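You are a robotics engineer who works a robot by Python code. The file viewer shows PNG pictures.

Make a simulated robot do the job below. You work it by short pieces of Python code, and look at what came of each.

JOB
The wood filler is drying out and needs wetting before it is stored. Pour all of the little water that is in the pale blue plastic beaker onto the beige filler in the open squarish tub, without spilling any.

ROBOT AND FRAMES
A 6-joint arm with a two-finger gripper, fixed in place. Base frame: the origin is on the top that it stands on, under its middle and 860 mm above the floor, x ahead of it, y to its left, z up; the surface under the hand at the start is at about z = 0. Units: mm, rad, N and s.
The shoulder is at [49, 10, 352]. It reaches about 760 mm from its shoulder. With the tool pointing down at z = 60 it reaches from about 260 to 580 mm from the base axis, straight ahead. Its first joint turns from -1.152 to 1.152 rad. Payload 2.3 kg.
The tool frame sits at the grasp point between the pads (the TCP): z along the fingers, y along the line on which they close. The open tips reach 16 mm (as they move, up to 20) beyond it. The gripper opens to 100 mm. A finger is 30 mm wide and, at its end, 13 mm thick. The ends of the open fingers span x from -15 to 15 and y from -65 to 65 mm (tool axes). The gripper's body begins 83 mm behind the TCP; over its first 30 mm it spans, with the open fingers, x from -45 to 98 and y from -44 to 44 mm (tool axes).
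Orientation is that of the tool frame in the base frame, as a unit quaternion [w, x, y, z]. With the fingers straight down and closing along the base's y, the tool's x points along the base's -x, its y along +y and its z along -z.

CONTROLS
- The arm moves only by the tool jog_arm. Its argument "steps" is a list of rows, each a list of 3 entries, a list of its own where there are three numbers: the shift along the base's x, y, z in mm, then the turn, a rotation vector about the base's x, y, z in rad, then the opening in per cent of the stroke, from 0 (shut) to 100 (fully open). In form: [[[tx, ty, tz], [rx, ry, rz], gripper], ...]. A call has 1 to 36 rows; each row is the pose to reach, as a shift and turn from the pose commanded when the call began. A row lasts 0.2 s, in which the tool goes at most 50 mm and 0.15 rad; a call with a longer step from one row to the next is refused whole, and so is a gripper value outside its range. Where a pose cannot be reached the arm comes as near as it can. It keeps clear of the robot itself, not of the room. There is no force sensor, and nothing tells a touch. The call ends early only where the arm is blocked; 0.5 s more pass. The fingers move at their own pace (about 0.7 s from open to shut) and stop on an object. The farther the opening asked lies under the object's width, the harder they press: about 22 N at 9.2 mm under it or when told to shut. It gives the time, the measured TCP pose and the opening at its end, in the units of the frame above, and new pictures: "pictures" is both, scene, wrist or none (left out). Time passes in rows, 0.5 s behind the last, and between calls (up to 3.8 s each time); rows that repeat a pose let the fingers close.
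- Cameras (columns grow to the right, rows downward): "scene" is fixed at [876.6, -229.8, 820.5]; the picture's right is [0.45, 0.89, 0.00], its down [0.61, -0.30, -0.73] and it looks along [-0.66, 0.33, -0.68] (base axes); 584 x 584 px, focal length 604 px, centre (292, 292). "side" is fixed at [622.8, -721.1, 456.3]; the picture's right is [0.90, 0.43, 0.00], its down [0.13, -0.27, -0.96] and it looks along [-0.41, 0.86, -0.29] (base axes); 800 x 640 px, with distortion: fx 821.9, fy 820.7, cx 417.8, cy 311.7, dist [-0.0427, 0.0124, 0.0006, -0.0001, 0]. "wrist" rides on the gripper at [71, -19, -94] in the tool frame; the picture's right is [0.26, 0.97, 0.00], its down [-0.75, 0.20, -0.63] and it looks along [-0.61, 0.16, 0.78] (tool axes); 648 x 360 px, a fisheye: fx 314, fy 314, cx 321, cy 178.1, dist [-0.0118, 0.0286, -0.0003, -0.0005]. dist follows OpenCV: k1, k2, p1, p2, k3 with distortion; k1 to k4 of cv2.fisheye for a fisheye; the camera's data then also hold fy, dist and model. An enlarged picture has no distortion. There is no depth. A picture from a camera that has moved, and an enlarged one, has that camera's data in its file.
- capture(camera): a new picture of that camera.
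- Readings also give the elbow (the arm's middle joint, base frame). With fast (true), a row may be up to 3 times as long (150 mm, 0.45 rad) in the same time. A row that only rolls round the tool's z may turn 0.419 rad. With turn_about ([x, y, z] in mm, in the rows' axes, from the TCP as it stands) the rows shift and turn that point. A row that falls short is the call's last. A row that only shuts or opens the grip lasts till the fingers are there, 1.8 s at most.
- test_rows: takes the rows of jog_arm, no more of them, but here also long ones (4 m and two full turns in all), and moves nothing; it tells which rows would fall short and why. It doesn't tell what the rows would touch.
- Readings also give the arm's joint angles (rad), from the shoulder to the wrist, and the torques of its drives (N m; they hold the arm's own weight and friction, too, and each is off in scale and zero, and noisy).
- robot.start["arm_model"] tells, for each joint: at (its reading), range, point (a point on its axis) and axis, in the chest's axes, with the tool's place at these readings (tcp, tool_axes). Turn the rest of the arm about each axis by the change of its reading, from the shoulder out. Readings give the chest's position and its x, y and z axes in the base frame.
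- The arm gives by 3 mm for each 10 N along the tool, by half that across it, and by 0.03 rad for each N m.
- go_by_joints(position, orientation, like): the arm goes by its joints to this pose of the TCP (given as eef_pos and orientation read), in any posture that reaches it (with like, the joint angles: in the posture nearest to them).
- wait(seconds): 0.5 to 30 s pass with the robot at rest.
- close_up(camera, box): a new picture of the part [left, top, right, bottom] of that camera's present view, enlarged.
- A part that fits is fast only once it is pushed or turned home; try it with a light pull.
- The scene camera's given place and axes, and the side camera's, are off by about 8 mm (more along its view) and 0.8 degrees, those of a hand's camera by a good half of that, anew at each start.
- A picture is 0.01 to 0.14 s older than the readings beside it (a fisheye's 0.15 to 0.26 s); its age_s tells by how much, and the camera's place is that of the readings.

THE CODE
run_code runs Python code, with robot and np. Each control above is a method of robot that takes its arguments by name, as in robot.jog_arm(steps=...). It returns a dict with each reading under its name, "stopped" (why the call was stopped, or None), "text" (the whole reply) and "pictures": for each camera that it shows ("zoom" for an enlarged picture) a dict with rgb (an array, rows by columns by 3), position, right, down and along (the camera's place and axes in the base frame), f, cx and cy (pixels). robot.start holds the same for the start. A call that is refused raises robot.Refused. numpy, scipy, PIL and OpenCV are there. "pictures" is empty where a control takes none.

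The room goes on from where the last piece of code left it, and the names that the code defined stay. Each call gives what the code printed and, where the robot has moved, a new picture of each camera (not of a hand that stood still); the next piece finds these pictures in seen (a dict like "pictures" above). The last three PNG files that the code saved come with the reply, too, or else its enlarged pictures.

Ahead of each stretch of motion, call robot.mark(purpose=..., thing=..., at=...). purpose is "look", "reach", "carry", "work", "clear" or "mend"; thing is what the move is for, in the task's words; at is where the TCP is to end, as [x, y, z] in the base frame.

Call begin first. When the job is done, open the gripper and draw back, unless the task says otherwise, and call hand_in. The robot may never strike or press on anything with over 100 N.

Request:
begin()

```text
The code runs in /workdir/runs/start0.
time: 0.0
eef_pos: [327.1, 68.9, 383.5]
orientation: [0.001, 0.0, 1.0, -0.001]
width: 100.0
joint angles: [-0.208, 0.059, 0.0, 1.827, 0.0, 1.251, 0.208]
joint torques: [0.07, -4.83, -0.28, -3.35, 0.0, 0.01, -0.03]
elbow: [94.1, 20.9, 645.8]
chest position: [0.8, -0.0, 351.8]
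chest axes: [[1.0, 0.0, 0.0], [0.0, 1.0, 0.0], [0.0, 0.0, 1.0]]
at 0 s; pictures: scene, wrist, side
```

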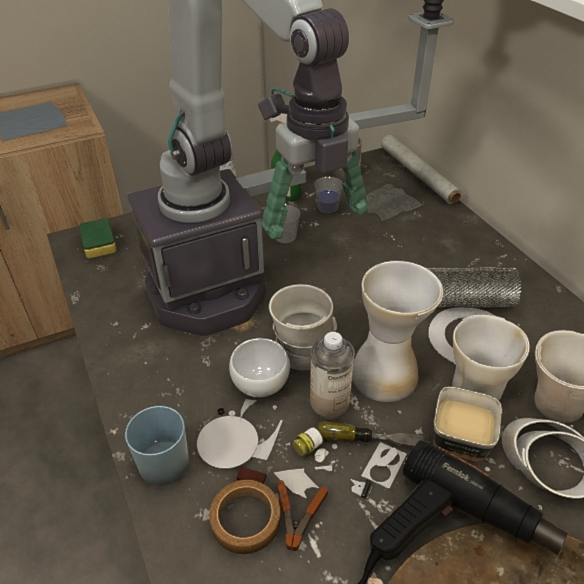

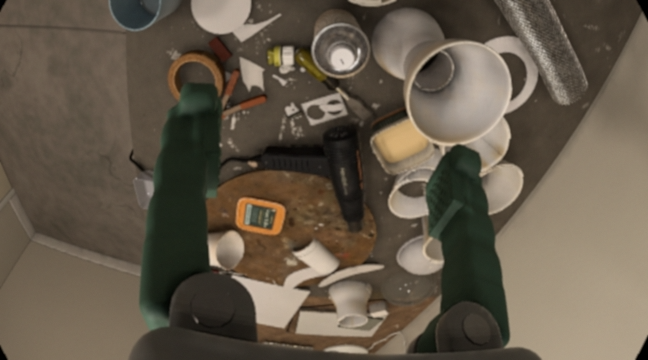

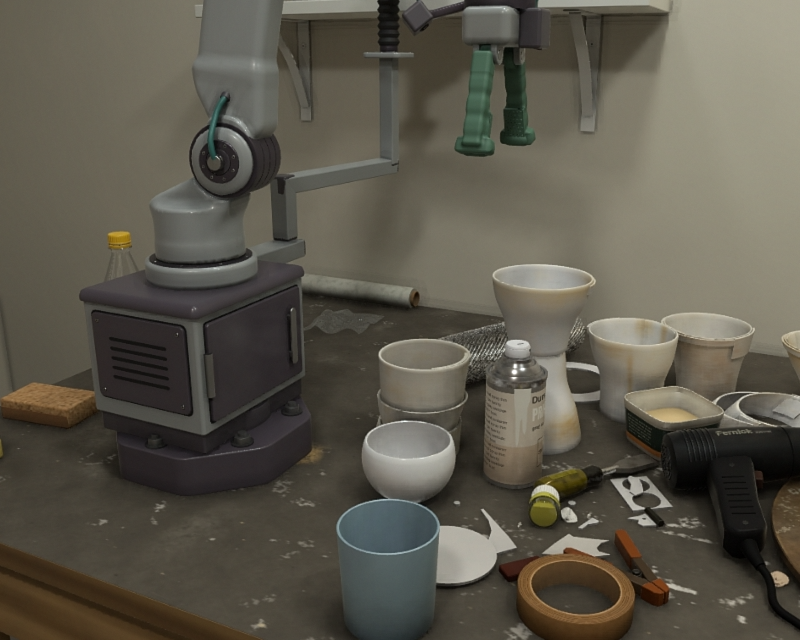

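```python
import json, cv2
from PIL import Image
print(robot.start.keys())
print(robot.start["arm_model"])
for k,v in robot.start["pictures"].items():
    print(k, {a:(b if a!='rgb' else b.shape) for a,b in v.items()})
z1=robot.close_up(camera="scene", box=[100,380,220,500])
z2=robot.close_up(camera="scene", box=[405,360,535,490])
z3=robot.close_up(camera="side", box=[310,480,470,640])
for z in (z1,z2,z3):
    print({a:(b if a!='rgb' else b.shape) for a,b in z['pictures']['zoom'].items()})
```

```text
dict_keys(['stopped', 'text', 'time', 'eef_pos', 'orientation', 'width', 'joint angles', 'joint torques', 'elbow', 'chest position', 'chest axes', 'pictures', 'arm_model'])
{'at': [-0.20769, 0.05986, 0.0, 1.82736, -0.00035, 1.25192, 0.20822], 'range': [[-1.11701, 1.11701], [-1.46608, 2.05949], [0.0, 0.0], [0.03491, 2.56563], [-2.86234, 2.86234], [-2.00713, 2.00713], [-3.00197, 3.00197]], 'point': [[0.0, 0.0, -112.0], [48.9, 10.3, 0.0], [54.1, 11.4, 89.0], [91.8, 19.3, 294.9], [172.0, 36.3, 295.5], [325.7, 68.7, 244.1], [325.8, 68.7, 181.1]], 'axis': [[0.0, 0.0, -1.0], [-0.2063, 0.9785, 0.0], [0.0, 0.0, 0.0], [-0.2063, 0.9785, 0.0], [0.9299, 0.196, -0.3111], [-0.2064, 0.9785, -0.0003], [0.0025, 0.0002, -1.0]], 'slides': [False, False, False, False, False, False, False], 'tcp': [326.2, 68.7, 31.1], 'tool_axes': [[-1.0, 0.0004, -0.0025], [0.0004, 1.0, 0.0002], [0.0025, 0.0002, -1.0]]}
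scene {'position': array([ 876.6, -229.8,  820.5]), 'right': array([0.447 , 0.8945, 0.    ]), 'down': array([ 0.6077, -0.3037, -0.7338]), 'along': array([-0.6564,  0.328 , -0.6794]), 'f': 604.3, 'cx': 292.0, 'cy': 292.0, 'age_s': 0.097, 'rgb': (584, 584, 3)}
wrist {'position': array([256. ,  50.9, 478.3]), 'right': array([-0.2577,  0.9662, -0.0011]), 'down': array([0.7486, 0.2004, 0.6319]), 'along': array([ 0.6108,  0.1621, -0.775 ]), 'f': 314.0, 'cx': 321.0, 'cy': 178.1, 'fy': 314.0, 'dist': array([-0.0118,  0.0286, -0.0003, -0.0005]), 'model': 'fisheye', 'age_s': 0.2, 'rgb': (360, 648, 3)}
side {'position': array([ 622.8, -721.1,  456.3]), 'right': array([0.9036, 0.4284, 0.    ]), 'down': array([ 0.126 , -0.2659, -0.9557]), 'along': array([-0.4094,  0.8636, -0.2942]), 'f': 821.9, 'cx': 417.8, 'cy': 311.7, 'fy': 820.7, 'dist': array([-0.0427,  0.0124,  0.0006, -0.0001,  0.    ]), 'model': 'radial', 'age_s': 0.112, 'rgb': (640, 800, 3)}
{'position': array([ 876.6, -229.8,  820.5]), 'right': array([0.447 , 0.8945, 0.    ]), 'down': array([ 0.6077, -0.3037, -0.7338]), 'along': array([-0.6564,  0.328 , -0.6794]), 'f': 2941.2, 'cx': 934.4, 'cy': -428.3, 'age_s': 0.097, 'rgb': (584, 584, 3)}
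{'position': array([ 876.6, -229.8,  820.5]), 'right': array([0.447 , 0.8945, 0.    ]), 'down': array([ 0.6077, -0.3037, -0.7338]), 'along': array([-0.6564,  0.328 , -0.6794]), 'f': 2714.9, 'cx': -507.6, 'cy': -305.5, 'age_s': 0.097, 'rgb': (584, 584, 3)}
{'position': array([ 622.8, -721.1,  456.3]), 'right': array([0.9036, 0.4284, 0.    ]), 'down': array([ 0.126 , -0.2659, -0.9557]), 'along': array([-0.4094,  0.8636, -0.2942]), 'f': 3244.9, 'cx': 510.4, 'cy': -666.7, 'age_s': 0.112, 'rgb': (640, 800, 3)}
at 0 s; pictures: 002_zoom.png, 003_zoom.png, 004_zoom.png
```

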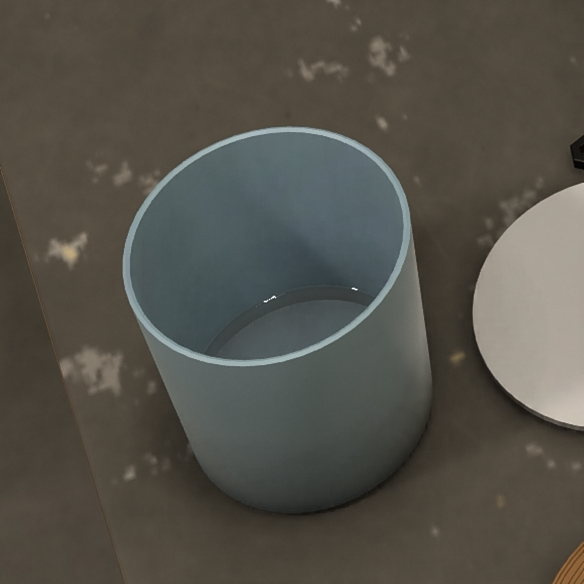

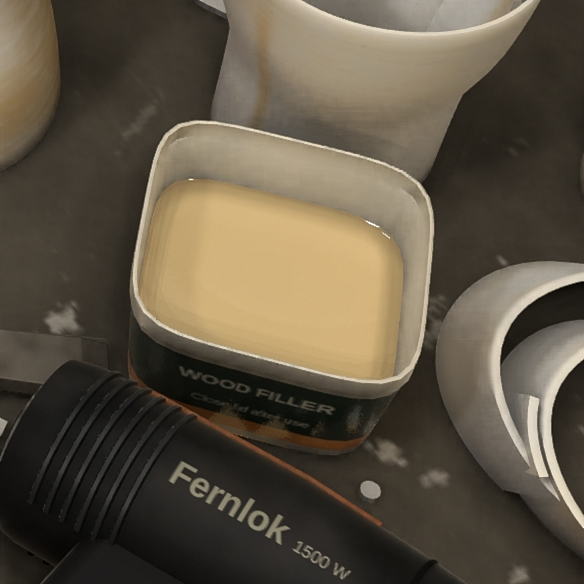

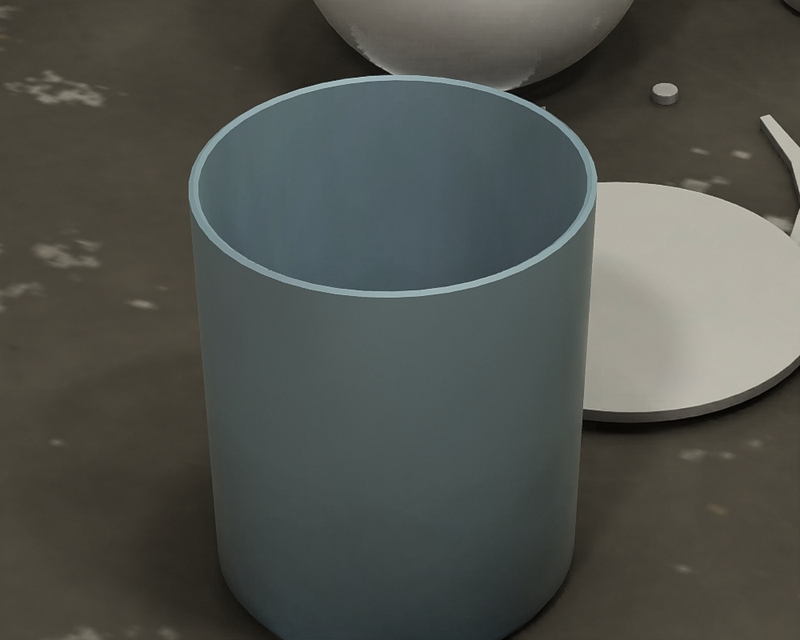

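```python
Z={'b_scene':z1['pictures']['zoom'],'t_scene':z2['pictures']['zoom'],'b_side':z3['pictures']['zoom']}
Z['t_side']=robot.close_up(camera="side", box=[590,350,760,486])['pictures']['zoom']
Z['g_side']=robot.close_up(camera="side", box=[400,0,600,160])['pictures']['zoom']
Z['g_scene']=robot.close_up(camera="scene", box=[240,80,410,250])['pictures']['zoom']
```

```text
at 0 s; pictures: 005_zoom.png, 006_zoom.png, 007_zoom.png
```

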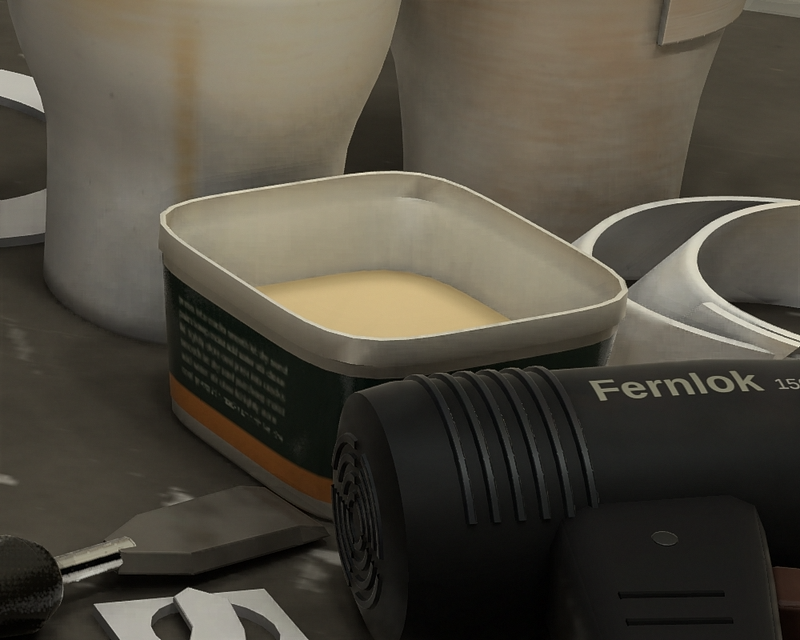

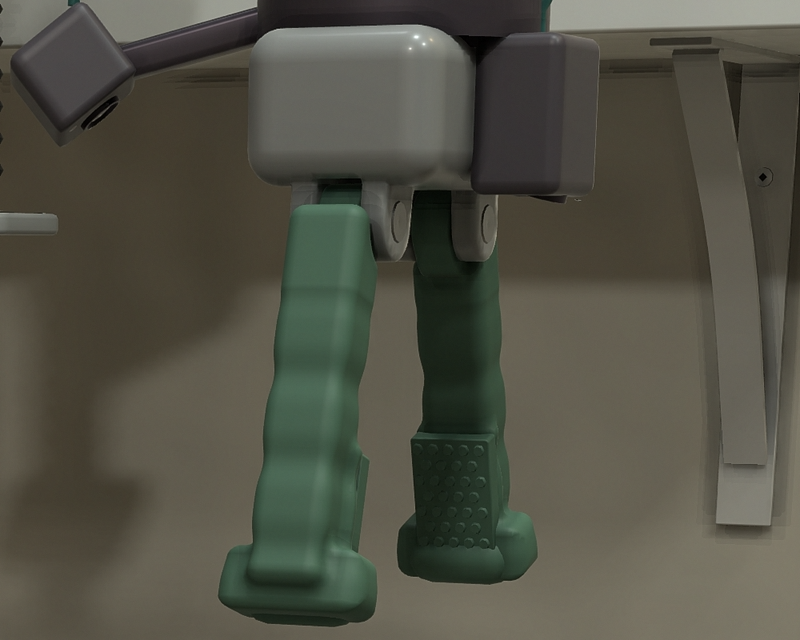

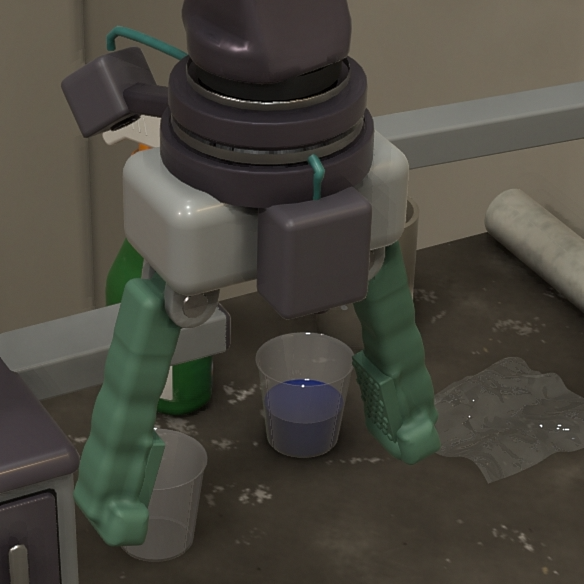

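```python
Z['w_scene']=robot.close_up(camera="scene", box=[300,240,584,524])['pictures']['zoom']
Z['w_side']=robot.close_up(camera="side", box=[440,240,800,528])['pictures']['zoom']
Z['w_wrist']=robot.close_up(camera="wrist", box=[300,20,540,220])['pictures']['zoom']
```

```text
at 0 s; pictures: 008_zoom.png, 009_zoom.png, 010_zoom.png
```

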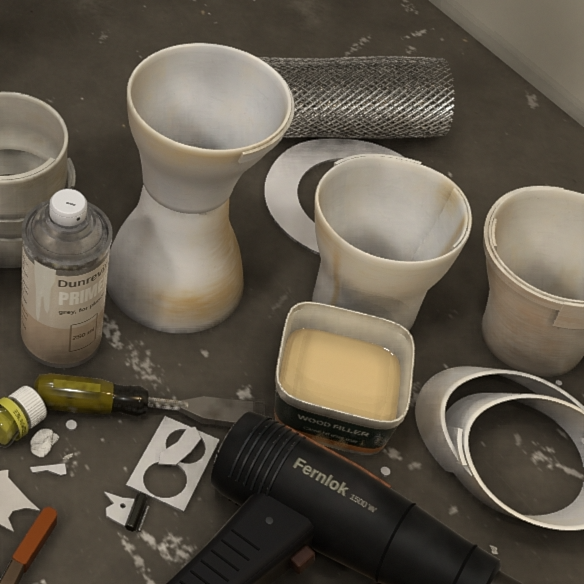

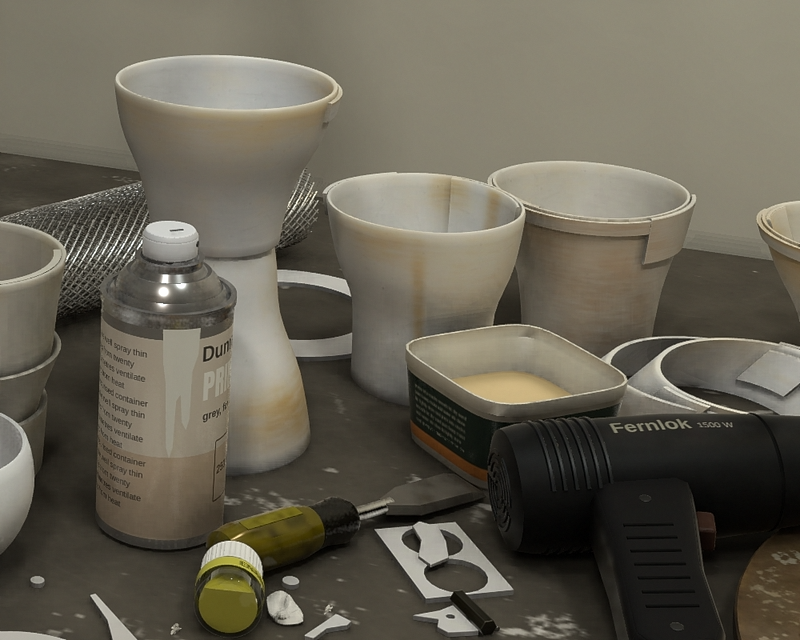

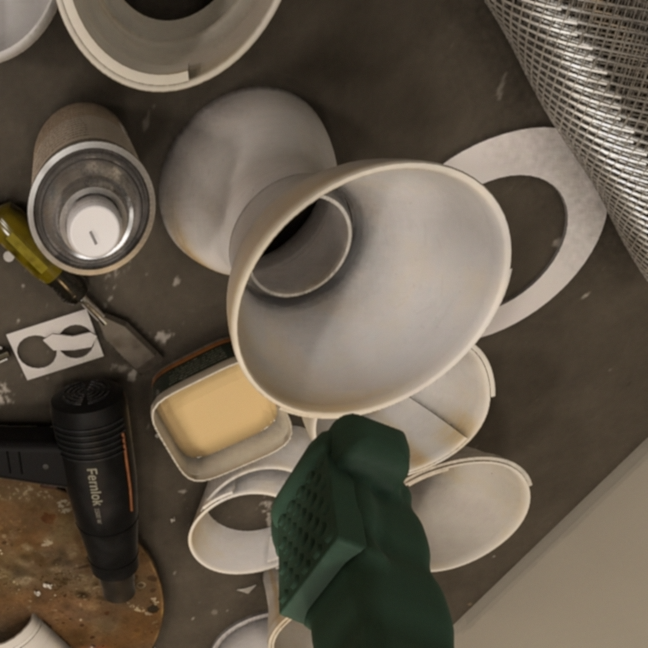

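```python
from scipy.optimize import least_squares
from scipy.spatial.transform import Rotation as Rot
P0=robot.start['pictures']
def ray(c,u,v):
    fx=c['f']; fy=c.get('fy',fx)
    if 'dist' in c and c.get('model')=='fisheye':
        K=np.array([[fx,0,c['cx']],[0,fy,c['cy']],[0,0,1.]])
        p=cv2.fisheye.undistortPoints(np.array([[[u,v]]],float),K,np.array(c['dist'],float))[0,0]
    elif 'dist' in c:
        K=np.array([[fx,0,c['cx']],[0,fy,c['cy']],[0,0,1.]])
        p=cv2.undistortPoints(np.array([[[u,v]]],float),K,np.array(c['dist'],float))[0,0]
    else: p=[(u-c['cx'])/fx,(v-c['cy'])/fy]
    d=c['right']*p[0]+c['down']*p[1]+c['along']
    return np.array(c['position'],float), d/np.linalg.norm(d)
def proj(c,X):
    X=np.atleast_2d(np.array(X,float))-c['position']
    q=np.stack([X@c['right'],X@c['down'],X@c['along']],1)
    fx=c['f']; fy=c.get('fy',fx)
    K=np.array([[fx,0,c['cx']],[0,fy,c['cy']],[0,0,1.]])
    if 'dist' in c and c.get('model')=='fisheye':
        return cv2.fisheye.projectPoints(q[None],np.zeros(3),np.zeros(3),K,np.array(c['dist'],float))[0][0]
    elif 'dist' in c:
        return cv2.projectPoints(q,np.zeros(3),np.zeros(3),K,np.array(c['dist'],float))[0][:,0]
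    return np.stack([fx*q[:,0]/q[:,2]+c['cx'],fy*q[:,1]/q[:,2]+c['cy']],1)
def onz(c,u,v,z):
    o,d=ray(c,u,v); return o+d*(z-o[2])/d[2]
def tri(*obs):
    A=np.zeros((3,3));b=np.zeros(3);R=[]
    for c,u,v in obs:
        o,d=ray(c,u,v);M=np.eye(3)-np.outer(d,d);A+=M;b+=M@o;R.append((o,M))
    X=np.linalg.solve(A,b)
    return X.round(1),[round(np.linalg.norm(M@(X-o)),1) for o,M in R]
def fitc(p):
    p=np.array(p)[:,:2]
    r=least_squares(lambda a:np.hypot(*(p-a[:2]).T)-a[2],[*p.mean(0),40]); return r.x.round(1), np.abs(r.fun).max().round(2)
rs=[(292,127),(411,222),(240,366),(123,268),(180,163),(372,156),(360,320),(153,331)]
rd=[(400,75),(597,185),(390,297),(189,187),(250,110),(540,108),(540,264),(250,266)]
for z in (80,85,90,95,100,105,110):
    print(z,fitc([onz(Z['b_scene'],*p,z) for p in rs]),fitc([onz(Z['b_side'],*p,z) for p in rd]))
bs=[(300,514),(232,497),(205,470),(370,489),(420,438),(432,395)]
for z in (-5,0,5):print('bottom',z,fitc([onz(Z['b_scene'],*p,z) for p in bs]))
print('tub corners')
print(tri((Z['t_scene'],178,126),(Z['t_side'],166,210)))
print(tri((Z['t_scene'],425,190),(Z['t_side'],410,172)))
print(tri((Z['t_scene'],402,379),(Z['t_side'],625,290)))
print(tri((Z['t_scene'],140,310),(Z['t_side'],350,338)))
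print('spray top',tri((Z['w_scene'],68,203),(Z['w_side'],170,230),(Z['w_wrist'],93,230)))
print('tall',tri((Z['w_scene'],210,98),(Z['w_side'],228,83),(Z['w_wrist'],370,285)))
print('pot2',tri((Z['w_scene'],393,208),(Z['w_side'],425,203)))
print('pellet',tri((Z['w_scene'],71,424),(Z['w_side'],290,580),(Z['w_wrist'],8,256)))
```

```text
80 (array([ 334.8, -181. ,   41.8]), np.float64(0.8)) (array([ 339.7, -181.9,   43.4]), np.float64(0.72))
85 (array([ 338.5, -181.4,   41.5]), np.float64(0.79)) (array([ 343.5, -189. ,   42.8]), np.float64(0.71))
90 (array([ 342.1, -181.7,   41.2]), np.float64(0.79)) (array([ 347.2, -196.2,   42.3]), np.float64(0.7))
95 (array([ 345.8, -182. ,   40.9]), np.float64(0.78)) (array([ 351. , -203.3,   41.7]), np.float64(0.69))
100 (array([ 349.4, -182.4,   40.7]), np.float64(0.77)) (array([ 354.8, -210.5,   41.1]), np.float64(0.68))
105 (array([ 353.1, -182.7,   40.4]), np.float64(0.77)) (array([ 358.5, -217.7,   40.5]), np.float64(0.67))
110 (array([ 356.8, -183. ,   40.1]), np.float64(0.76)) (array([ 362.3, -224.8,   40. ]), np.float64(0.66))
bottom -5 (array([ 337.8, -180.8,   37.7]), np.float64(0.47))
bottom 0 (array([ 341. , -181.1,   37.5]), np.float64(0.46))
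bottom 5 (array([ 344.3, -181.4,   37.2]), np.float64(0.46))
tub corners
(array([447.7, 257.2,  52.4]), [np.float64(2.1), np.float64(2.1)])
(array([504.5, 320.6,  48.6]), [np.float64(0.1), np.float64(0.1)])
(array([564.9, 259.8,  50.7]), [np.float64(2.9), np.float64(2.9)])
(array([505.1, 199. ,  50.9]), [np.float64(3.1), np.float64(3.1)])
spray top (array([351.7, 100.5, 153.6]), [np.float64(0.7), np.float64(3.4), np.float64(4.0)])
tall (array([336.6, 227.7, 194.3]), [np.float64(1.8), np.float64(9.0), np.float64(10.3)])
pot2 (array([435.4, 346. , 108. ]), [np.float64(1.6), np.float64(1.6)])
pellet (array([430.6,  67.7,  -6.2]), [np.float64(2.2), np.float64(3.9), np.float64(3.0)])
at 0 s; pictures: none, as the robot has not moved
```

```python
def ortho(c,z=0,x0=150,x1=650,y0=-300,y1=400,s=1.5):
    xs=np.arange(x0,x1,1/s); ys=np.arange(y0,y1,1/s)
    X,Y=np.meshgrid(xs,ys,indexing='ij')
    uv=proj(c,np.stack([X.ravel(),Y.ravel(),np.full(X.size,z)],1)).reshape(*X.shape,2).astype(np.float32)
    return cv2.remap(c['rgb'],uv[...,0],uv[...,1],cv2.INTER_CUBIC)
for k in ('scene','side','wrist'):
    Image.fromarray(ortho(P0[k])).save(f'o_{k}.png')
```

```text
at 0 s; pictures: o_scene.png, o_side.png, o_wrist.png
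```

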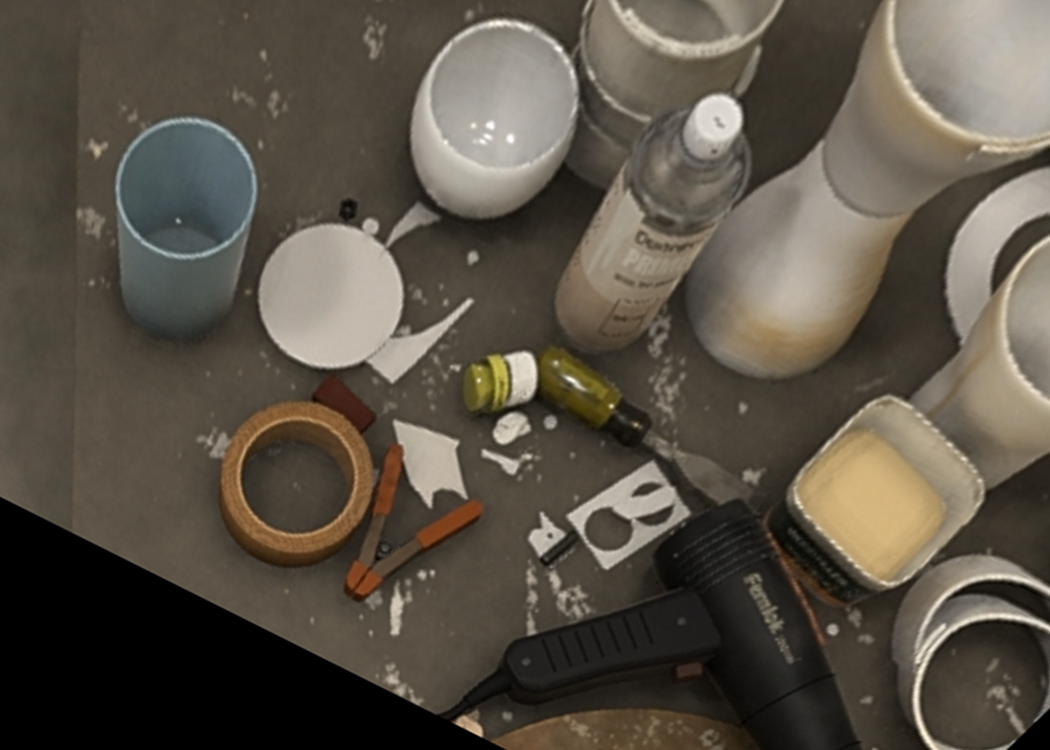

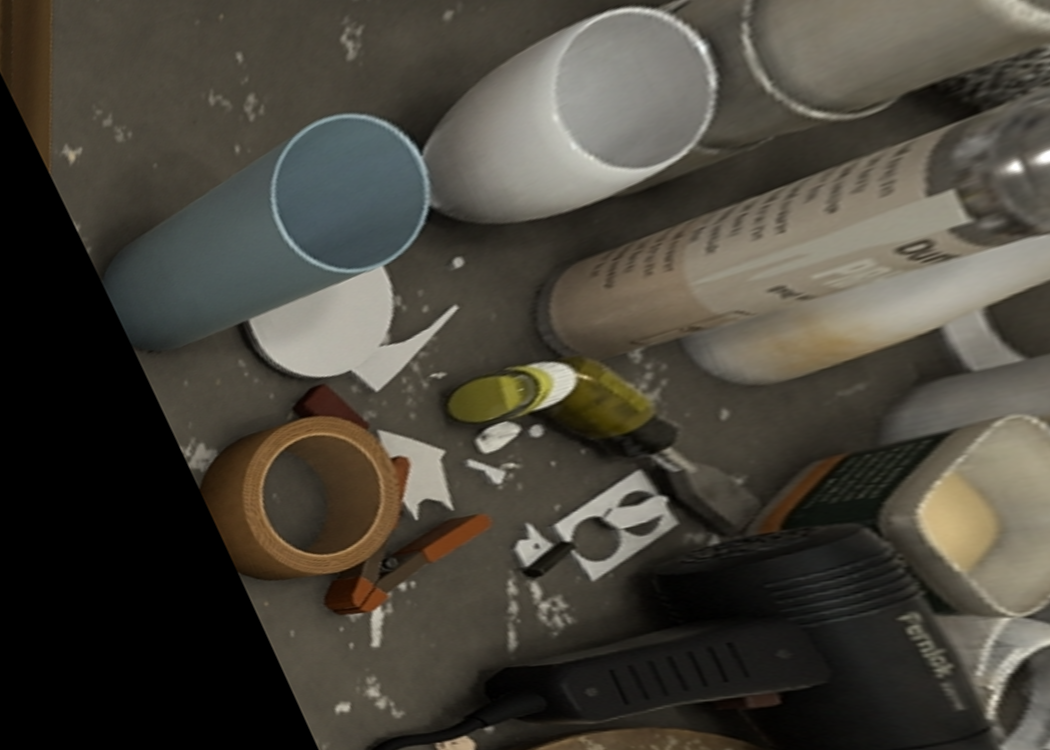

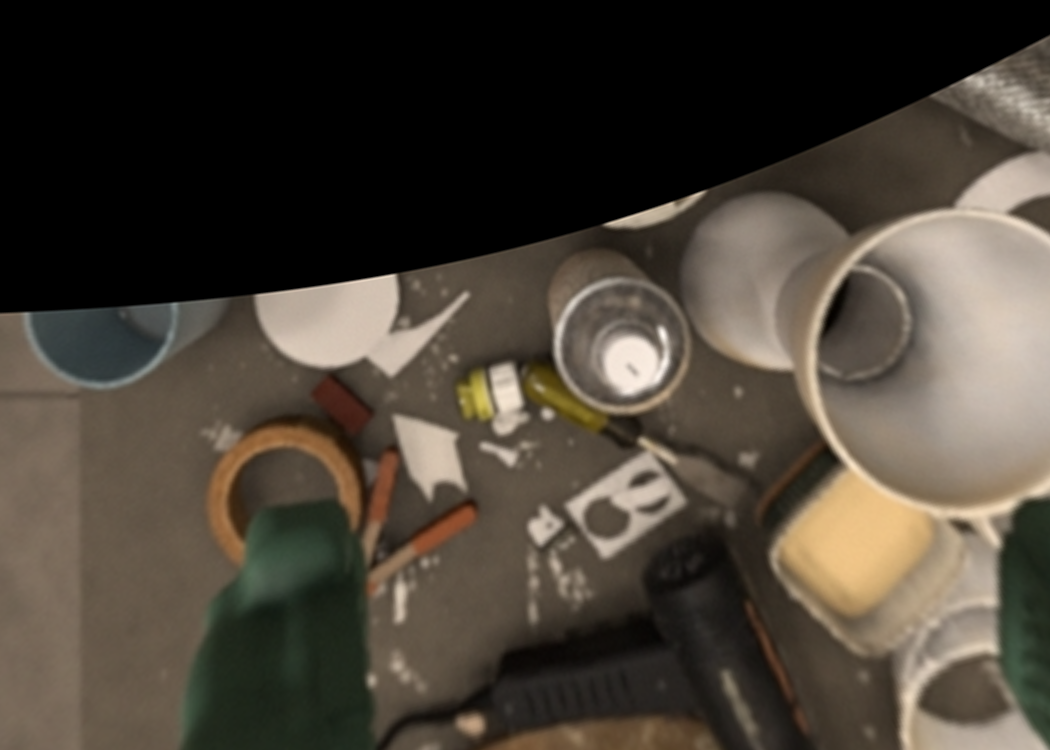

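```python
from PIL import ImageDraw
def qR(q): return Rot.from_quat([q[1],q[2],q[3],q[0]]).as_matrix()
T0=np.array(robot.start['eef_pos']); R0=qR(robot.start['orientation'])
def draw(c,polys,name,col=(255,0,0)):
    im=Image.fromarray(c['rgb']).copy(); d=ImageDraw.Draw(im)
    for p in polys:
        uv=proj(c,p)
        if len(uv)==1: d.ellipse([uv[0,0]-2,uv[0,1]-2,uv[0,0]+2,uv[0,1]+2],fill=col)
        else: d.line([tuple(a) for a in uv],fill=col,width=1)
    im.save(name)
tips=[[T0+R0@np.array([x,s*y,16]) for x,y in ((-15,52),(15,52),(15,65),(-15,65),(-15,52))] for s in (1,-1)]
Z['f_side']=robot.close_up(camera="side", box=[430,75,555,175])['pictures']['zoom']
Z['f_scene']=robot.close_up(camera="scene", box=[250,130,380,260])['pictures']['zoom']
draw(Z['f_side'],tips+[[T0]],'a.png');draw(Z['f_scene'],tips+[[T0]],'b.png')
im=dict(P0['wrist']); draw(im,tips+[[T0]],'c.png')
```

```text
at 0 s; pictures: a.png, b.png, c.png
```

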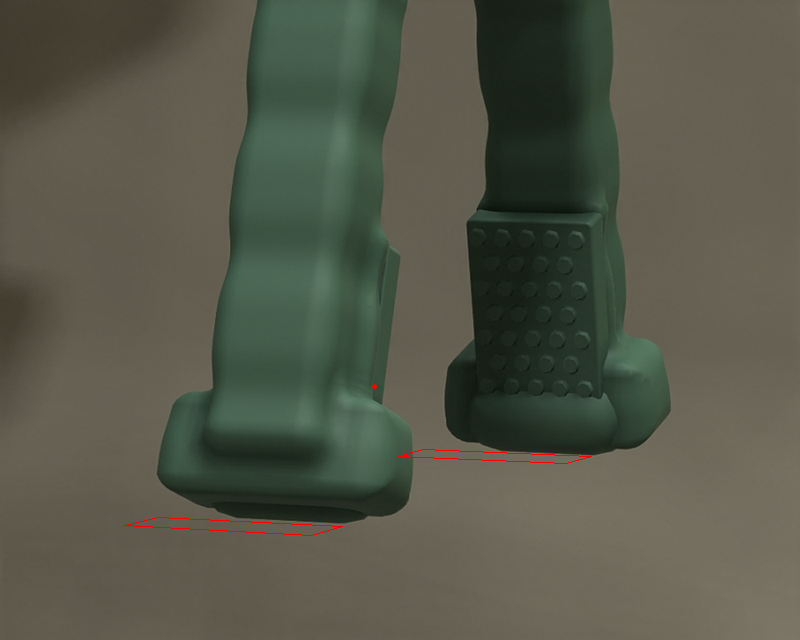

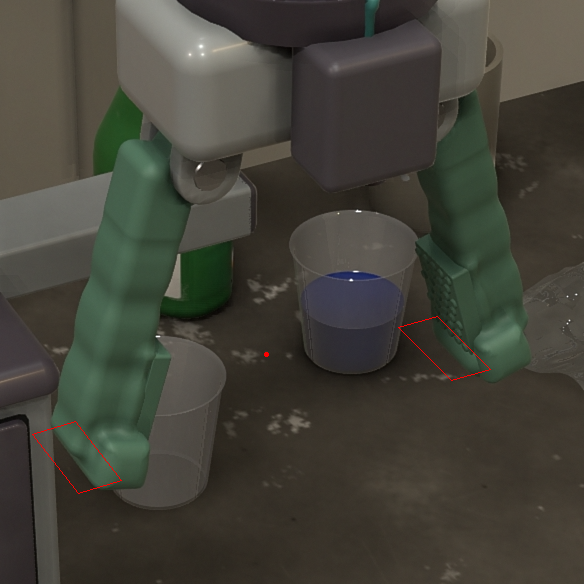

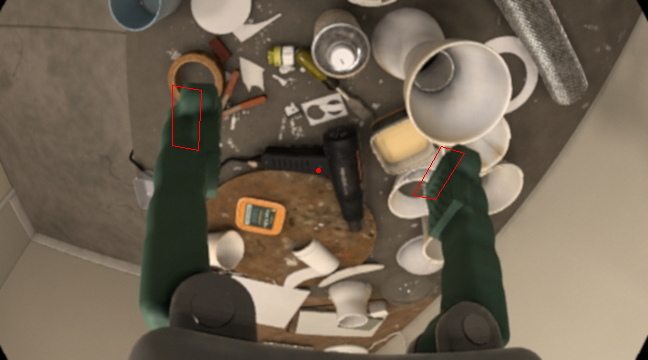

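```python
def o2w(c,r): return np.array([150+r/1.5,-300+c/1.5,0.])
M=[ (0,dict(scene=(97,149),side=(71,153))),
 (0,dict(scene=(375,38),side=(351,40))),
 (0,dict(scene=(218,442),wrist=(223,436))),
 (0,dict(scene=(743,408),side=(724,414),wrist=(739,391))),
 (0,dict(scene=(752,476),wrist=(747,459))),
 (0,dict(scene=(396,610),side=(377,627),wrist=(401,598))),
 (2,dict(scene=(472,299),side=(457,306),wrist=(468,293))),
 (2,dict(scene=(550,422),side=(536,431),wrist=(547,414))),
 (2,dict(scene=(606,569),side=(593,580),wrist=(606,558))),
 (2,dict(scene=(568,516),side=(555,526),wrist=(565,505))),
 (2,dict(scene=(653,461),side=(641,470),wrist=(647,450))),
 (2,dict(scene=(832,630),wrist=(826,616))),
 (0,dict(scene=(265,55),side=(240,58))),
 (0,dict(scene=(400,680),side=(381,699),wrist=(403,668)))]
obs=[];pts=[]  # pts: (prior, sigma)
for z,d in M:
    i=len(pts); pts.append((o2w(*d['scene'])+[0,0,z],np.array([100,100,0.7 if z==0 else 1.5])))
    for k,p in d.items(): obs.append((i,k,ray(P0[k],*proj(P0[k],o2w(*p))[0])[1],0.0012 if k!='wrist' else 0.003))
def add(prior,sig,*o):
    i=len(pts); pts.append((np.array(prior,float),np.array(sig,float)))
    for k,c,u,v,s in o: obs.append((i,k,ray(c,u,v)[1],s))
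add(T0+R0@[0,-58.5,15],[1,1.5,1.5],('side',Z['f_side'],287,511,.0015),('scene',Z['f_scene'],100,462,.003))
add(T0+R0@[0,58.5,15],[1,1.5,1.5],('side',Z['f_side'],545,447,.0015),('scene',Z['f_scene'],482,352,.003))
add(T0+R0@[15,-58.5,14],[1,1.5,1.5],('wrist',P0['wrist'],200,85,.008))
add(T0+R0@[15,58.5,14],[1,1.5,1.5],('wrist',P0['wrist'],462,147,.008))
add([351,100,153],[100]*3,('scene',Z['w_scene'],68,203,.001),('side',Z['w_side'],170,230,.001),('wrist',Z['w_wrist'],93,230,.004))
names=['scene','side','wrist']
def res(x):
    r=[];C={}
    for j,k in enumerate(names):
        a=x[6*j:6*j+6]; C[k]=(P0[k]['position']+a[:3],Rot.from_rotvec(a[3:]).as_matrix())
        s=0.55 if k=='wrist' else 1
        r+=list(a[:3]/(6*s))+list(a[3:]/(0.01*s))
    X=x[18:].reshape(-1,3)
    for i,(p,s) in enumerate(pts): r+=list((X[i]-p)/s)
    for i,k,d,s in obs:
        v=X[i]-C[k][0]; v/=np.linalg.norm(v); r+=list((v-C[k][1]@d)/s)
    return np.array(r)
sol=least_squares(res,np.r_[np.zeros(18),np.ravel([p for p,s in pts])],x_scale='jac')
print(sol.cost,len(sol.fun)); CAL={k:sol.x[6*j:6*j+6] for j,k in enumerate(names)}
for k in CAL: print(k,CAL[k][:3].round(1),np.degrees(CAL[k][3:]).round(2))
def cal(c,k,Rt=None):
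    c=dict(c); a=CAL[k]; dp=a[:3]; Rm=Rot.from_rotvec(a[3:]).as_matrix()
    if k=='wrist' and Rt is not None:
        D=Rt@R0.T; dp=D@dp; Rm=D@Rm@D.T
    c['position']=c['position']+dp
    for n in ('right','down','along'): c[n]=Rm@c[n]
    return c
ZC={n:cal(c,n.split('_')[1]) for n,c in Z.items()}; PC={k:cal(P0[k],k) for k in names}
for z in (80,85,88,90,95):
    print(z,fitc([onz(ZC['b_scene'],*p,z) for p in rs]),fitc([onz(ZC['b_side'],*p,z) for p in rd]))
print('bottom',fitc([onz(ZC['b_scene'],*p,0) for p in bs]))
for a,b in (((178,126),(166,210)),((425,190),(410,172)),((402,379),(625,290)),((140,310),(350,338))):
    print(tri((ZC['t_scene'],*a),(ZC['t_side'],*b)))
print('spray top',tri((ZC['w_scene'],68,203),(ZC['w_side'],170,230),(ZC['w_wrist'],93,230)))
print('tall',tri((ZC['w_scene'],210,98),(ZC['w_side'],228,83)))
print('pot2',tri((ZC['w_scene'],393,208),(ZC['w_side'],425,203)))
print('pot3',tri((ZC['w_scene'],565,243),(ZC['w_side'],592,192)))
print('gun logo',tri((ZC['t_scene'],180,475),(ZC['t_side'],600,389)))
```

```text
18.436145811056615 210
scene [ 7.2 -0.4  4. ] [-0.23  0.3   0.78]
side [-10.1   9.4  -6.4] [ 0.22 -0.05  0.13]
wrist [-0.2 -4.5  5.9] [-0.2  -0.25 -0.19]
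80 (array([ 332.6, -191.4,   42.2]), np.float64(0.83)) (array([ 332.2, -178.2,   43. ]), np.float64(0.63))
85 (array([ 336.3, -191.7,   41.9]), np.float64(0.83)) (array([ 336. , -185.4,   42.4]), np.float64(0.63))
88 (array([ 338.6, -191.8,   41.8]), np.float64(0.82)) (array([ 338.3, -189.8,   42.1]), np.float64(0.62))
90 (array([ 340. , -191.9,   41.7]), np.float64(0.82)) (array([ 339.8, -192.6,   41.8]), np.float64(0.62))
95 (array([ 343.7, -192.2,   41.4]), np.float64(0.82)) (array([ 343.6, -199.8,   41.2]), np.float64(0.61))
bottom (array([ 339.1, -191.7,   37.7]), np.float64(0.45))
(array([441.1, 249.4,  55.8]), [np.float64(0.3), np.float64(0.3)])
(array([496.7, 314. ,  51.3]), [np.float64(2.8), np.float64(2.8)])
(array([557. , 254.5,  52.8]), [np.float64(0.7), np.float64(0.7)])
(array([498.3, 192.4,  53.8]), [np.float64(0.1), np.float64(0.1)])
spray top (array([349.8,  92.2, 158. ]), [np.float64(0.7), np.float64(0.6), np.float64(0.5)])
tall (array([338.9, 215.7, 202.8]), [np.float64(0.4), np.float64(0.4)])
pot2 (array([427.7, 339.2, 110. ]), [np.float64(0.2), np.float64(0.2)])
pot3 (array([510.7, 439.7, 100.8]), [np.float64(1.9), np.float64(1.9)])
gun logo (array([559.7, 161. ,  65.6]), [np.float64(0.7), np.float64(0.7)])
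at 0 s; pictures: none, as the robot has not moved
```

```python
def circ(c,r,z,n=48): 
    t=np.linspace(0,2*np.pi,n); return np.stack([c[0]+r*np.cos(t),c[1]+r*np.sin(t),np.full(n,z)],1)
print('tall',fitc([onz(ZC['w_scene'],*p,202) for p in [(127,90),(195,43),(294,105),(225,153),(150,58),(270,68),(150,130),(275,138)]]))
print('pot2',fitc([onz(ZC['w_scene'],*p,110) for p in [(315,198),(380,154),(471,215),(405,263),(335,166),(450,180),(340,240),(455,248)]]))
tubo=np.array([onz(ZC['t_scene'],*p,53.5) for p in [(195,121),(300,137),(395,165),(425,190),(433,225),(428,300),(415,365),(390,383),(350,384),(250,363),(165,330),(138,305),(133,270),(145,195),(165,135)]])
print(tubo.round(0)); 
print('filler',tri((ZC['t_scene'],385,232),(ZC['t_side'],405,272)))
# heat gun top line
print('gun',tri((ZC['w_scene'],300,463),(ZC['w_side'],613,428)), tri((ZC['w_scene'],374,505),(ZC['w_side'],733,422)))
draw(ZC['b_side'],[circ((339.5,-192),41.7,89.5),circ((339.5,-192),40,45),circ((339.5,-192),38,0)],'a.png')
draw(ZC['t_side'],[np.r_[tubo,tubo[:1]]],'b.png')
Image.fromarray(ortho(PC['scene'],z=55,x0=250,x1=750,y0=-50,y1=550)).save('c.png')

AM=robot.start['arm_model']; CH=np.array(robot.start['chest position'])
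JI=[0,1,3,4,5,6]
at=np.array(AM['at'])[JI]; rng=np.array(AM['range'])[JI]; jp=np.array(AM['point'])[JI]+CH; ja=np.array(AM['axis'])[JI]; ja/=np.linalg.norm(ja,axis=1)[:,None]
tcp0=np.array(AM['tcp'])+CH; TA0=np.array(AM['tool_axes']).T
def fk(q,full=False):
    R=np.eye(3);t=np.zeros(3);P=[]
    for i in range(6):
        P.append(R@jp[i]+t)
        Ri=Rot.from_rotvec(ja[i]*(q[i]-at[i])).as_matrix()
        t=R@(jp[i]-Ri@jp[i])+t; R=R@Ri
    if full: return R@tcp0+t,R@TA0,P
    return R@tcp0+t,R@TA0
def ik(p,R,q0):
    def f(q):
        a,b=fk(q); return np.r_[a-p,200*Rot.from_matrix(b@R.T).as_rotvec(),0.01*(q-q0)]
    s=least_squares(f,np.clip(q0,rng[:,0]+1e-3,rng[:,1]-1e-3),bounds=(rng[:,0],rng[:,1]))
    return s.x,np.linalg.norm(s.fun[:6])
def toolR(az,pitch):
    a,p=np.radians([az,pitch]); z=np.array([np.cos(a)*np.cos(p),np.sin(a)*np.cos(p),-np.sin(p)])
    x=np.array([np.cos(a)*np.sin(p),np.sin(a)*np.sin(p),np.cos(p)]); return np.stack([x,np.cross(z,x),z],1)
B=np.array([339.5,-192,0.])
for az in (20,35,50,65,80):
  for ph in (15,25,35):
    out=[]
    for q0 in ([0.8,1.2,1.8,1.5,-1.5,0],[0.8,1.2,1.8,-1.5,1.5,0],[0.8,1.2,1.8,1.5,1.5,0],[0.8,1.2,1.8,-1.5,-1.5,0]):
        q,e=ik(B+[0,0,50],toolR(az,ph),np.array(q0))
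        if e<1: out.append(tuple(q.round(2).tolist()))
    print(az,ph,set(out))
```

```text
tall (array([336.7, 217.3,  60.7]), np.float64(1.41))
pot2 (array([426.1, 340. ,  58.2]), np.float64(1.68))
[[441. 258.  54.]
 [463. 287.  54.]
 [488. 309.  54.]
 [501. 311.  54.]
 [514. 304.  54.]
 [537. 282.  54.]
 [556. 261.  54.]
 [558. 249.  54.]
 [552. 237.  54.]
 [531. 213.  54.]
 [508. 195.  54.]
 [496. 193.  54.]
 [484. 200.  54.]
 [460. 222.  54.]
 [441. 244.  54.]]
filler (array([496.5, 304.6,  27.2]), [np.float64(0.3), np.float64(0.3)])
gun (array([558.9, 163.4,  64.1]), [np.float64(0.6), np.float64(0.6)]) (array([610.4, 184.8,  70. ]), [np.float64(1.1), np.float64(1.1)])
20 15 {(1.07, 1.51, 1.94, 1.8, 1.37, -0.31)}
20 25 {(1.02, 1.39, 2.04, 1.89, 1.21, -0.3)}
20 35 {(0.96, 1.27, 2.12, 1.98, 1.04, -0.28)}
35 15 {(1.07, 1.49, 1.73, 1.48, 1.3, -0.09)}
35 25 {(1.03, 1.37, 1.85, 1.54, 1.13, -0.09)}
35 35 {(0.98, 1.26, 1.94, 1.59, 0.96, -0.08)}
50 15 {(1.04, 1.51, 1.49, 1.2, 1.36, 0.13)}
50 25 {(1.01, 1.39, 1.63, 1.21, 1.17, 0.12)}
50 35 {(0.96, 1.29, 1.74, -1.91, -1.0, -3.0), (0.96, 1.29, 1.74, 1.23, 1.0, 0.14)}
65 15 {(0.98, 1.57, 1.22, -2.17, -1.5, -2.84), (0.98, 1.57, 1.22, 0.97, 1.5, 0.3)}
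65 25 {(0.96, 1.45, 1.38, 0.95, 1.31, 0.28), (0.96, 1.45, 1.38, -2.19, -1.31, -2.86)}
65 35 {(0.92, 1.33, 1.52, 0.94, 1.12, 0.29)}
80 15 {(0.92, 1.68, 0.88, -2.34, -1.71, -2.72), (0.92, 1.68, 0.88, 0.8, 1.71, 0.42)}
80 25 {(0.9, 1.52, 1.11, 0.75, 1.49, 0.38)}
80 35 {(0.87, 1.39, 1.3, 0.72, 1.28, 0.36)}
at 0 s; pictures: a.png, b.png, c.png
```

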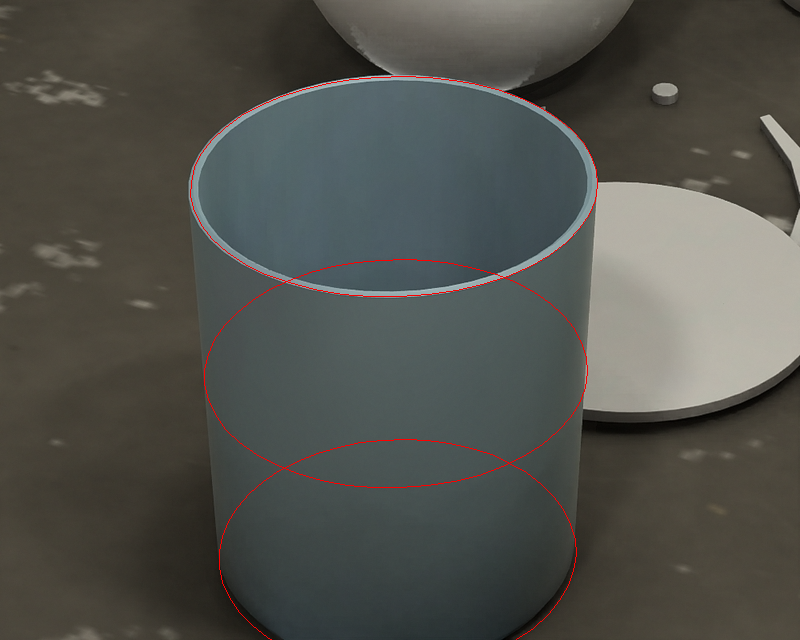

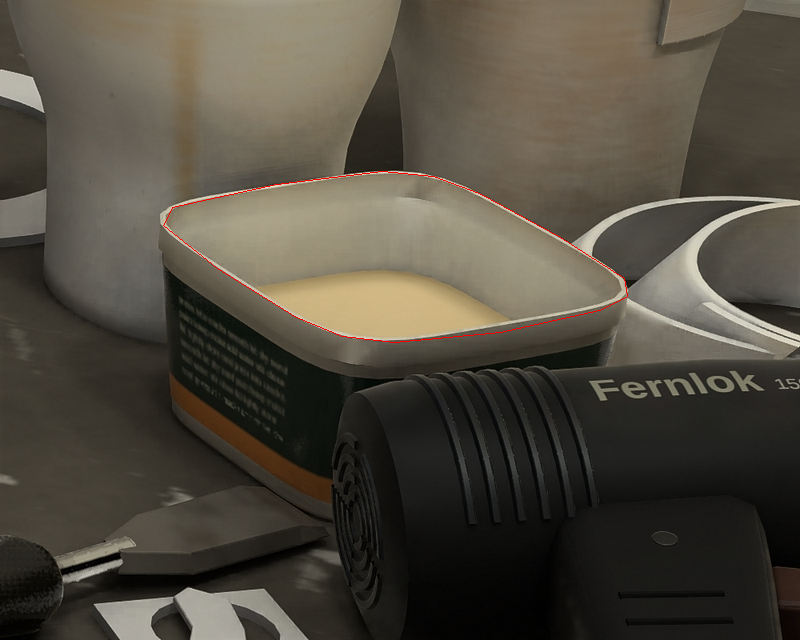

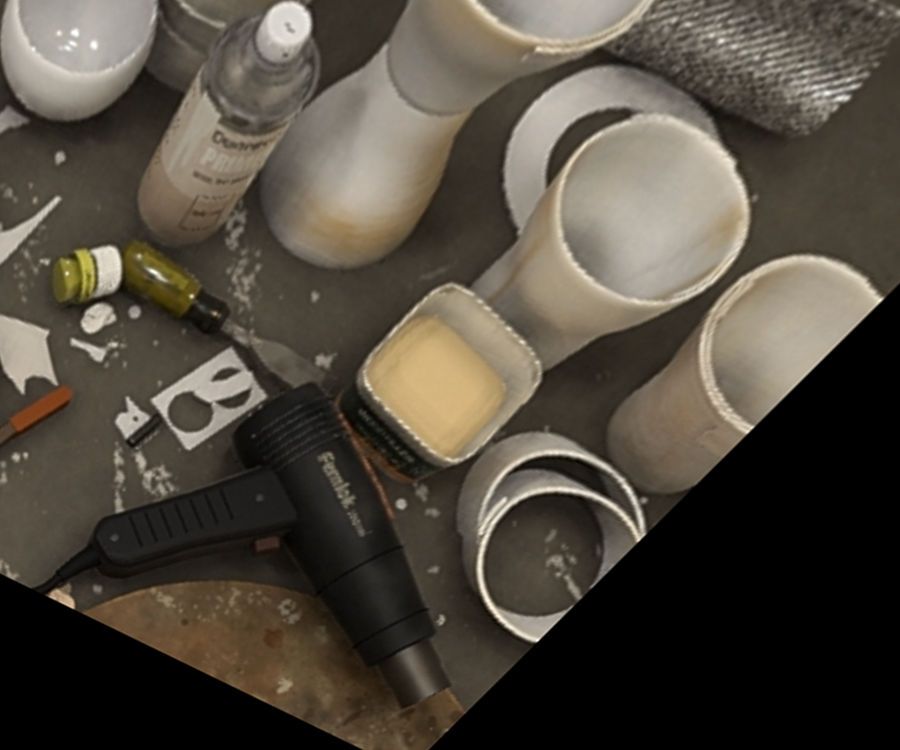

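```python
print('cups',tri((PC['scene'],301,306),(PC['side'],424,356)),'bowl',tri((PC['scene'],259,361),(PC['side'],408,439)))
print('water',[ (z,np.hypot(*(onz(ZC['b_scene'],310,287,z)-B)[:2]).round(1),np.hypot(*(onz(ZC['b_scene'],320,299,z)-B)[:2]).round(1)) for z in (0,3,6,9,12,15)])
print('gun rear',tri((ZC['w_scene'],237,432),(ZC['w_side'],525,421)))
TUB=np.array([499,252,0.]); HB=89.5; GZ=50.
CYL={'hour':(336.7,217.3,63,204),'hourb':(335,185,57,100),'spray':(349.8,92.2,34,161),'pot2':(426,340,61,112),'pot3':(511,440,63,106),
     'cups':(250,85,53,125),'bowl':(250,5,52,68),'rings':(600,325,65,60),'tape':(470,-110,50,30),'ped':(0,0,135,200)}
def sd_cyl(P,c):
    dr=np.hypot(P[:,0]-c[0],P[:,1]-c[1])-c[2]; dz=P[:,2]-c[3]
    return np.where((dr>0)&(dz>0),np.hypot(dr,dz),np.maximum(dr,dz))
def sd_rod(P,a,b,r):
    a=np.array(a,float);b=np.array(b,float);L=np.linalg.norm(b-a);u=(b-a)/L;t=(P-a)@u
    dr=np.linalg.norm(P-a-np.outer(t,u),axis=1)-r; dz=np.maximum(-t,t-L)
    return np.where((dr>0)&(dz>0),np.hypot(dr,dz),np.maximum(dr,dz))
def sd_tub(P):
    a=np.radians(47); d=P[:,:2]-TUB[:2]; u=np.abs(d@[np.cos(a),np.sin(a)])-30; v=np.abs(d@[-np.sin(a),np.cos(a)])-30
    dr=np.hypot(np.maximum(u,0),np.maximum(v,0))+np.minimum(np.maximum(u,v),0)-19; dz=P[:,2]-54
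    return np.where((dr>0)&(dz>0),np.hypot(dr,dz),np.maximum(dr,dz))
def obst(P):
    o={k:sd_cyl(P,c) for k,c in CYL.items()}
    o['gun']=sd_rod(P,(512,140,34),(690,215,34),36); o['gunh']=sd_rod(P,(560,140,28),(600,20,22),26); o['tub']=sd_tub(P); o['table']=np.where(P[:,1]>-255,P[:,2],np.hypot(np.maximum(P[:,2],0),P[:,1]+255))
    return o
def handS(w=80):
    S=[]
    for s in (1,-1):
        for t in np.linspace(0,1,7): S.append([0,s*((w/2+7)*(1-t)+32*t),8*(1-t)-83*t,14])
    for x in (-30,0,30):
        for y in (-30,0,30):
            for z in (-97,-125): S.append([x,y,z,19])
    for z in (-150,-180,-213): S.append([0,0,z,48])
    S+= [[80,-21,-102,24],[55,-12,-115,14]]
    return np.array(S,float)
def beakerP():
    return np.concatenate([circ((0,0),38+3.7*h/HB,h,25) for h in np.linspace(0,HB,7)])
def clear(p,R,q,Bpose=None,w=80):
    S=handS(w); P=p+S[:,:3]@R.T; r=S[:,3]; lab=['hand']*len(P)
    J=fk(q,True)[2]
    fa=np.array([J[3]+(J[4]-J[3])*t for t in np.linspace(-0.3,1,6)]); P=np.r_[P,fa]; r=np.r_[r,[45]*6]; lab+=['arm']*6
    if Bpose is not None:
        bp=Bpose[0]+beakerP()@Bpose[1].T; P=np.r_[P,bp]; r=np.r_[r,np.zeros(len(bp))]; lab+=['beaker']*len(bp)
    lab=np.array(lab); out={}
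    for k,d in obst(P).items():
        d=d-r
        for l in set(lab): out[(str(l),k)]=d[lab==l].min()
    return out
def lipz(th): return np.interp(th,[0,30,50,62,72,85,120],[190,160,128,110,96,82,80])
def pourpose(th,al,psi,ph,back=15,gz=GZ):
    a=np.radians(al); e1=np.array([np.cos(a),np.sin(a),0]); e2=np.cross([0,0,1],e1)
    Rb=Rot.from_rotvec(e2*np.radians(th)).as_matrix()
    L=TUB-e1*back+[0,0,lipz(th)]
    b=L-Rb@(e1*41.7+[0,0,HB])
    return b+Rb@[0,0,gz],Rb@toolR(al-psi,ph),(b,Rb)
res_=[]
for ph in (15,25):
  for al in (45,60,75,90,105):
    for psi in (-20,0,20,35,50,65):
        q=np.array([-0.1,1.0,1.2,1.2,1.3,0.]);worst=(999,);emax=0;Q=[]
        for th in (0,20,40,60,72,85,100,110):
            p,R,Bp=pourpose(th,al,psi,ph); q,e=ik(p,R,q); emax=max(emax,e); Q.append(q)
            if e>2: break
            c=clear(p,R,q,Bp); c.pop(('beaker','tub'))
            k=min(c,key=c.get)
            if c[k]<worst[0]: worst=(round(c[k]),k,th)
        if emax<2: print(ph,al,psi,worst,Q[0].round(2),Q[-1].round(2),'minq4',np.min(np.array(Q)[:,2]).round(2))
```

```text
cups (array([236.8,  94.5, 126. ]), [np.float64(0.4), np.float64(0.4)]) bowl (array([263.1,   3. ,  64.4]), [np.float64(2.1), np.float64(2.1)])
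water [(0, np.float64(44.6), np.float64(39.5)), (3, np.float64(42.5), np.float64(37.5)), (6, np.float64(40.4), np.float64(35.5)), (9, np.float64(38.3), np.float64(33.4)), (12, np.float64(36.2), np.float64(31.4)), (15, np.float64(34.1), np.float64(29.4))]
gun rear (array([521.4, 135.5,  71.2]), [np.float64(1.9), np.float64(1.9)])
15 75 20 (-14, ('hand', 'spray'), 0) [-0.08  1.16  1.95  2.25  1.29  0.03] [-0.66  1.34  0.74  2.49 -1.4  -0.44] minq4 0.74
15 90 20 (5, ('beaker', 'gun'), 72) [-0.    1.21  1.66  1.84  1.22  0.27] [-0.66  1.22  1.04 -0.79  1.13  2.65] minq4 1.04
15 105 0 (3, ('beaker', 'gun'), 72) [0.   1.62 0.49 1.21 1.65 0.97] [-0.61  1.4   0.56 -0.57  1.44  2.07] minq4 0.49
15 105 20 (3, ('beaker', 'gun'), 72) [0.02 1.33 1.26 1.49 1.31 0.58] [-0.65  1.13  1.26 -0.95  0.9   2.62] minq4 1.26
25 90 20 (3, ('hand', 'pot2'), 110) [-0.03  1.11  1.7   1.78  1.04  0.37] [-0.7   1.37  0.79 -0.83  1.38  2.62] minq4 0.79
25 90 35 (-14, ('hand', 'hour'), 85) [-0.1   1.06  1.91  2.2   1.03  0.16] [-0.74  1.27  1.13  2.03 -1.19 -0.1 ] minq4 1.13
25 105 20 (3, ('hand', 'pot2'), 110) [-0.01  1.23  1.32  1.39  1.16  0.65] [-0.7   1.23  1.12 -1.01  1.1   2.66] minq4 1.12
25 105 35 (-13, ('hand', 'hour'), 110) [-0.04  1.13  1.62  1.75  1.02  0.43] [-0.72  1.17  1.4   1.75 -0.97  0.02] minq4 1.4
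at 0 s; pictures: none, as the robot has not moved
```

```python
gr=tri((ZC['t_side'],353,512),(ZC['w_wrist'],88,394)); print('rear centre',gr)
print('nozzle',tri((PC['scene'],582,551),(ZC['w_wrist'],118,590)))
def rodlines(a,b,r,n=4):
    a=np.array(a,float);b=np.array(b,float);u=(b-a)/np.linalg.norm(b-a);v=np.cross(u,[0,0,1]);v/=np.linalg.norm(v);w=np.cross(v,u);t=np.linspace(0,2*np.pi,30)
    return [a+(b-a)*s+r*(np.outer(np.cos(t),v)+np.outer(np.sin(t),w)) for s in np.linspace(0,1,n)]
GL=rodlines((519,141,34),(620,190,34),34)
draw(ZC['w_side'],GL,'a.png');draw(ZC['w_scene'],GL,'b.png');draw(ZC['w_wrist'],GL,'c.png')
```

```text
rear centre (array([509.9, 144.7,  31.5]), [np.float64(1.3), np.float64(1.3)])
nozzle (array([729.1, 251.5,  36.3]), [np.float64(8.4), np.float64(8.4)])
at 0 s; pictures: a.png, b.png, c.png
```

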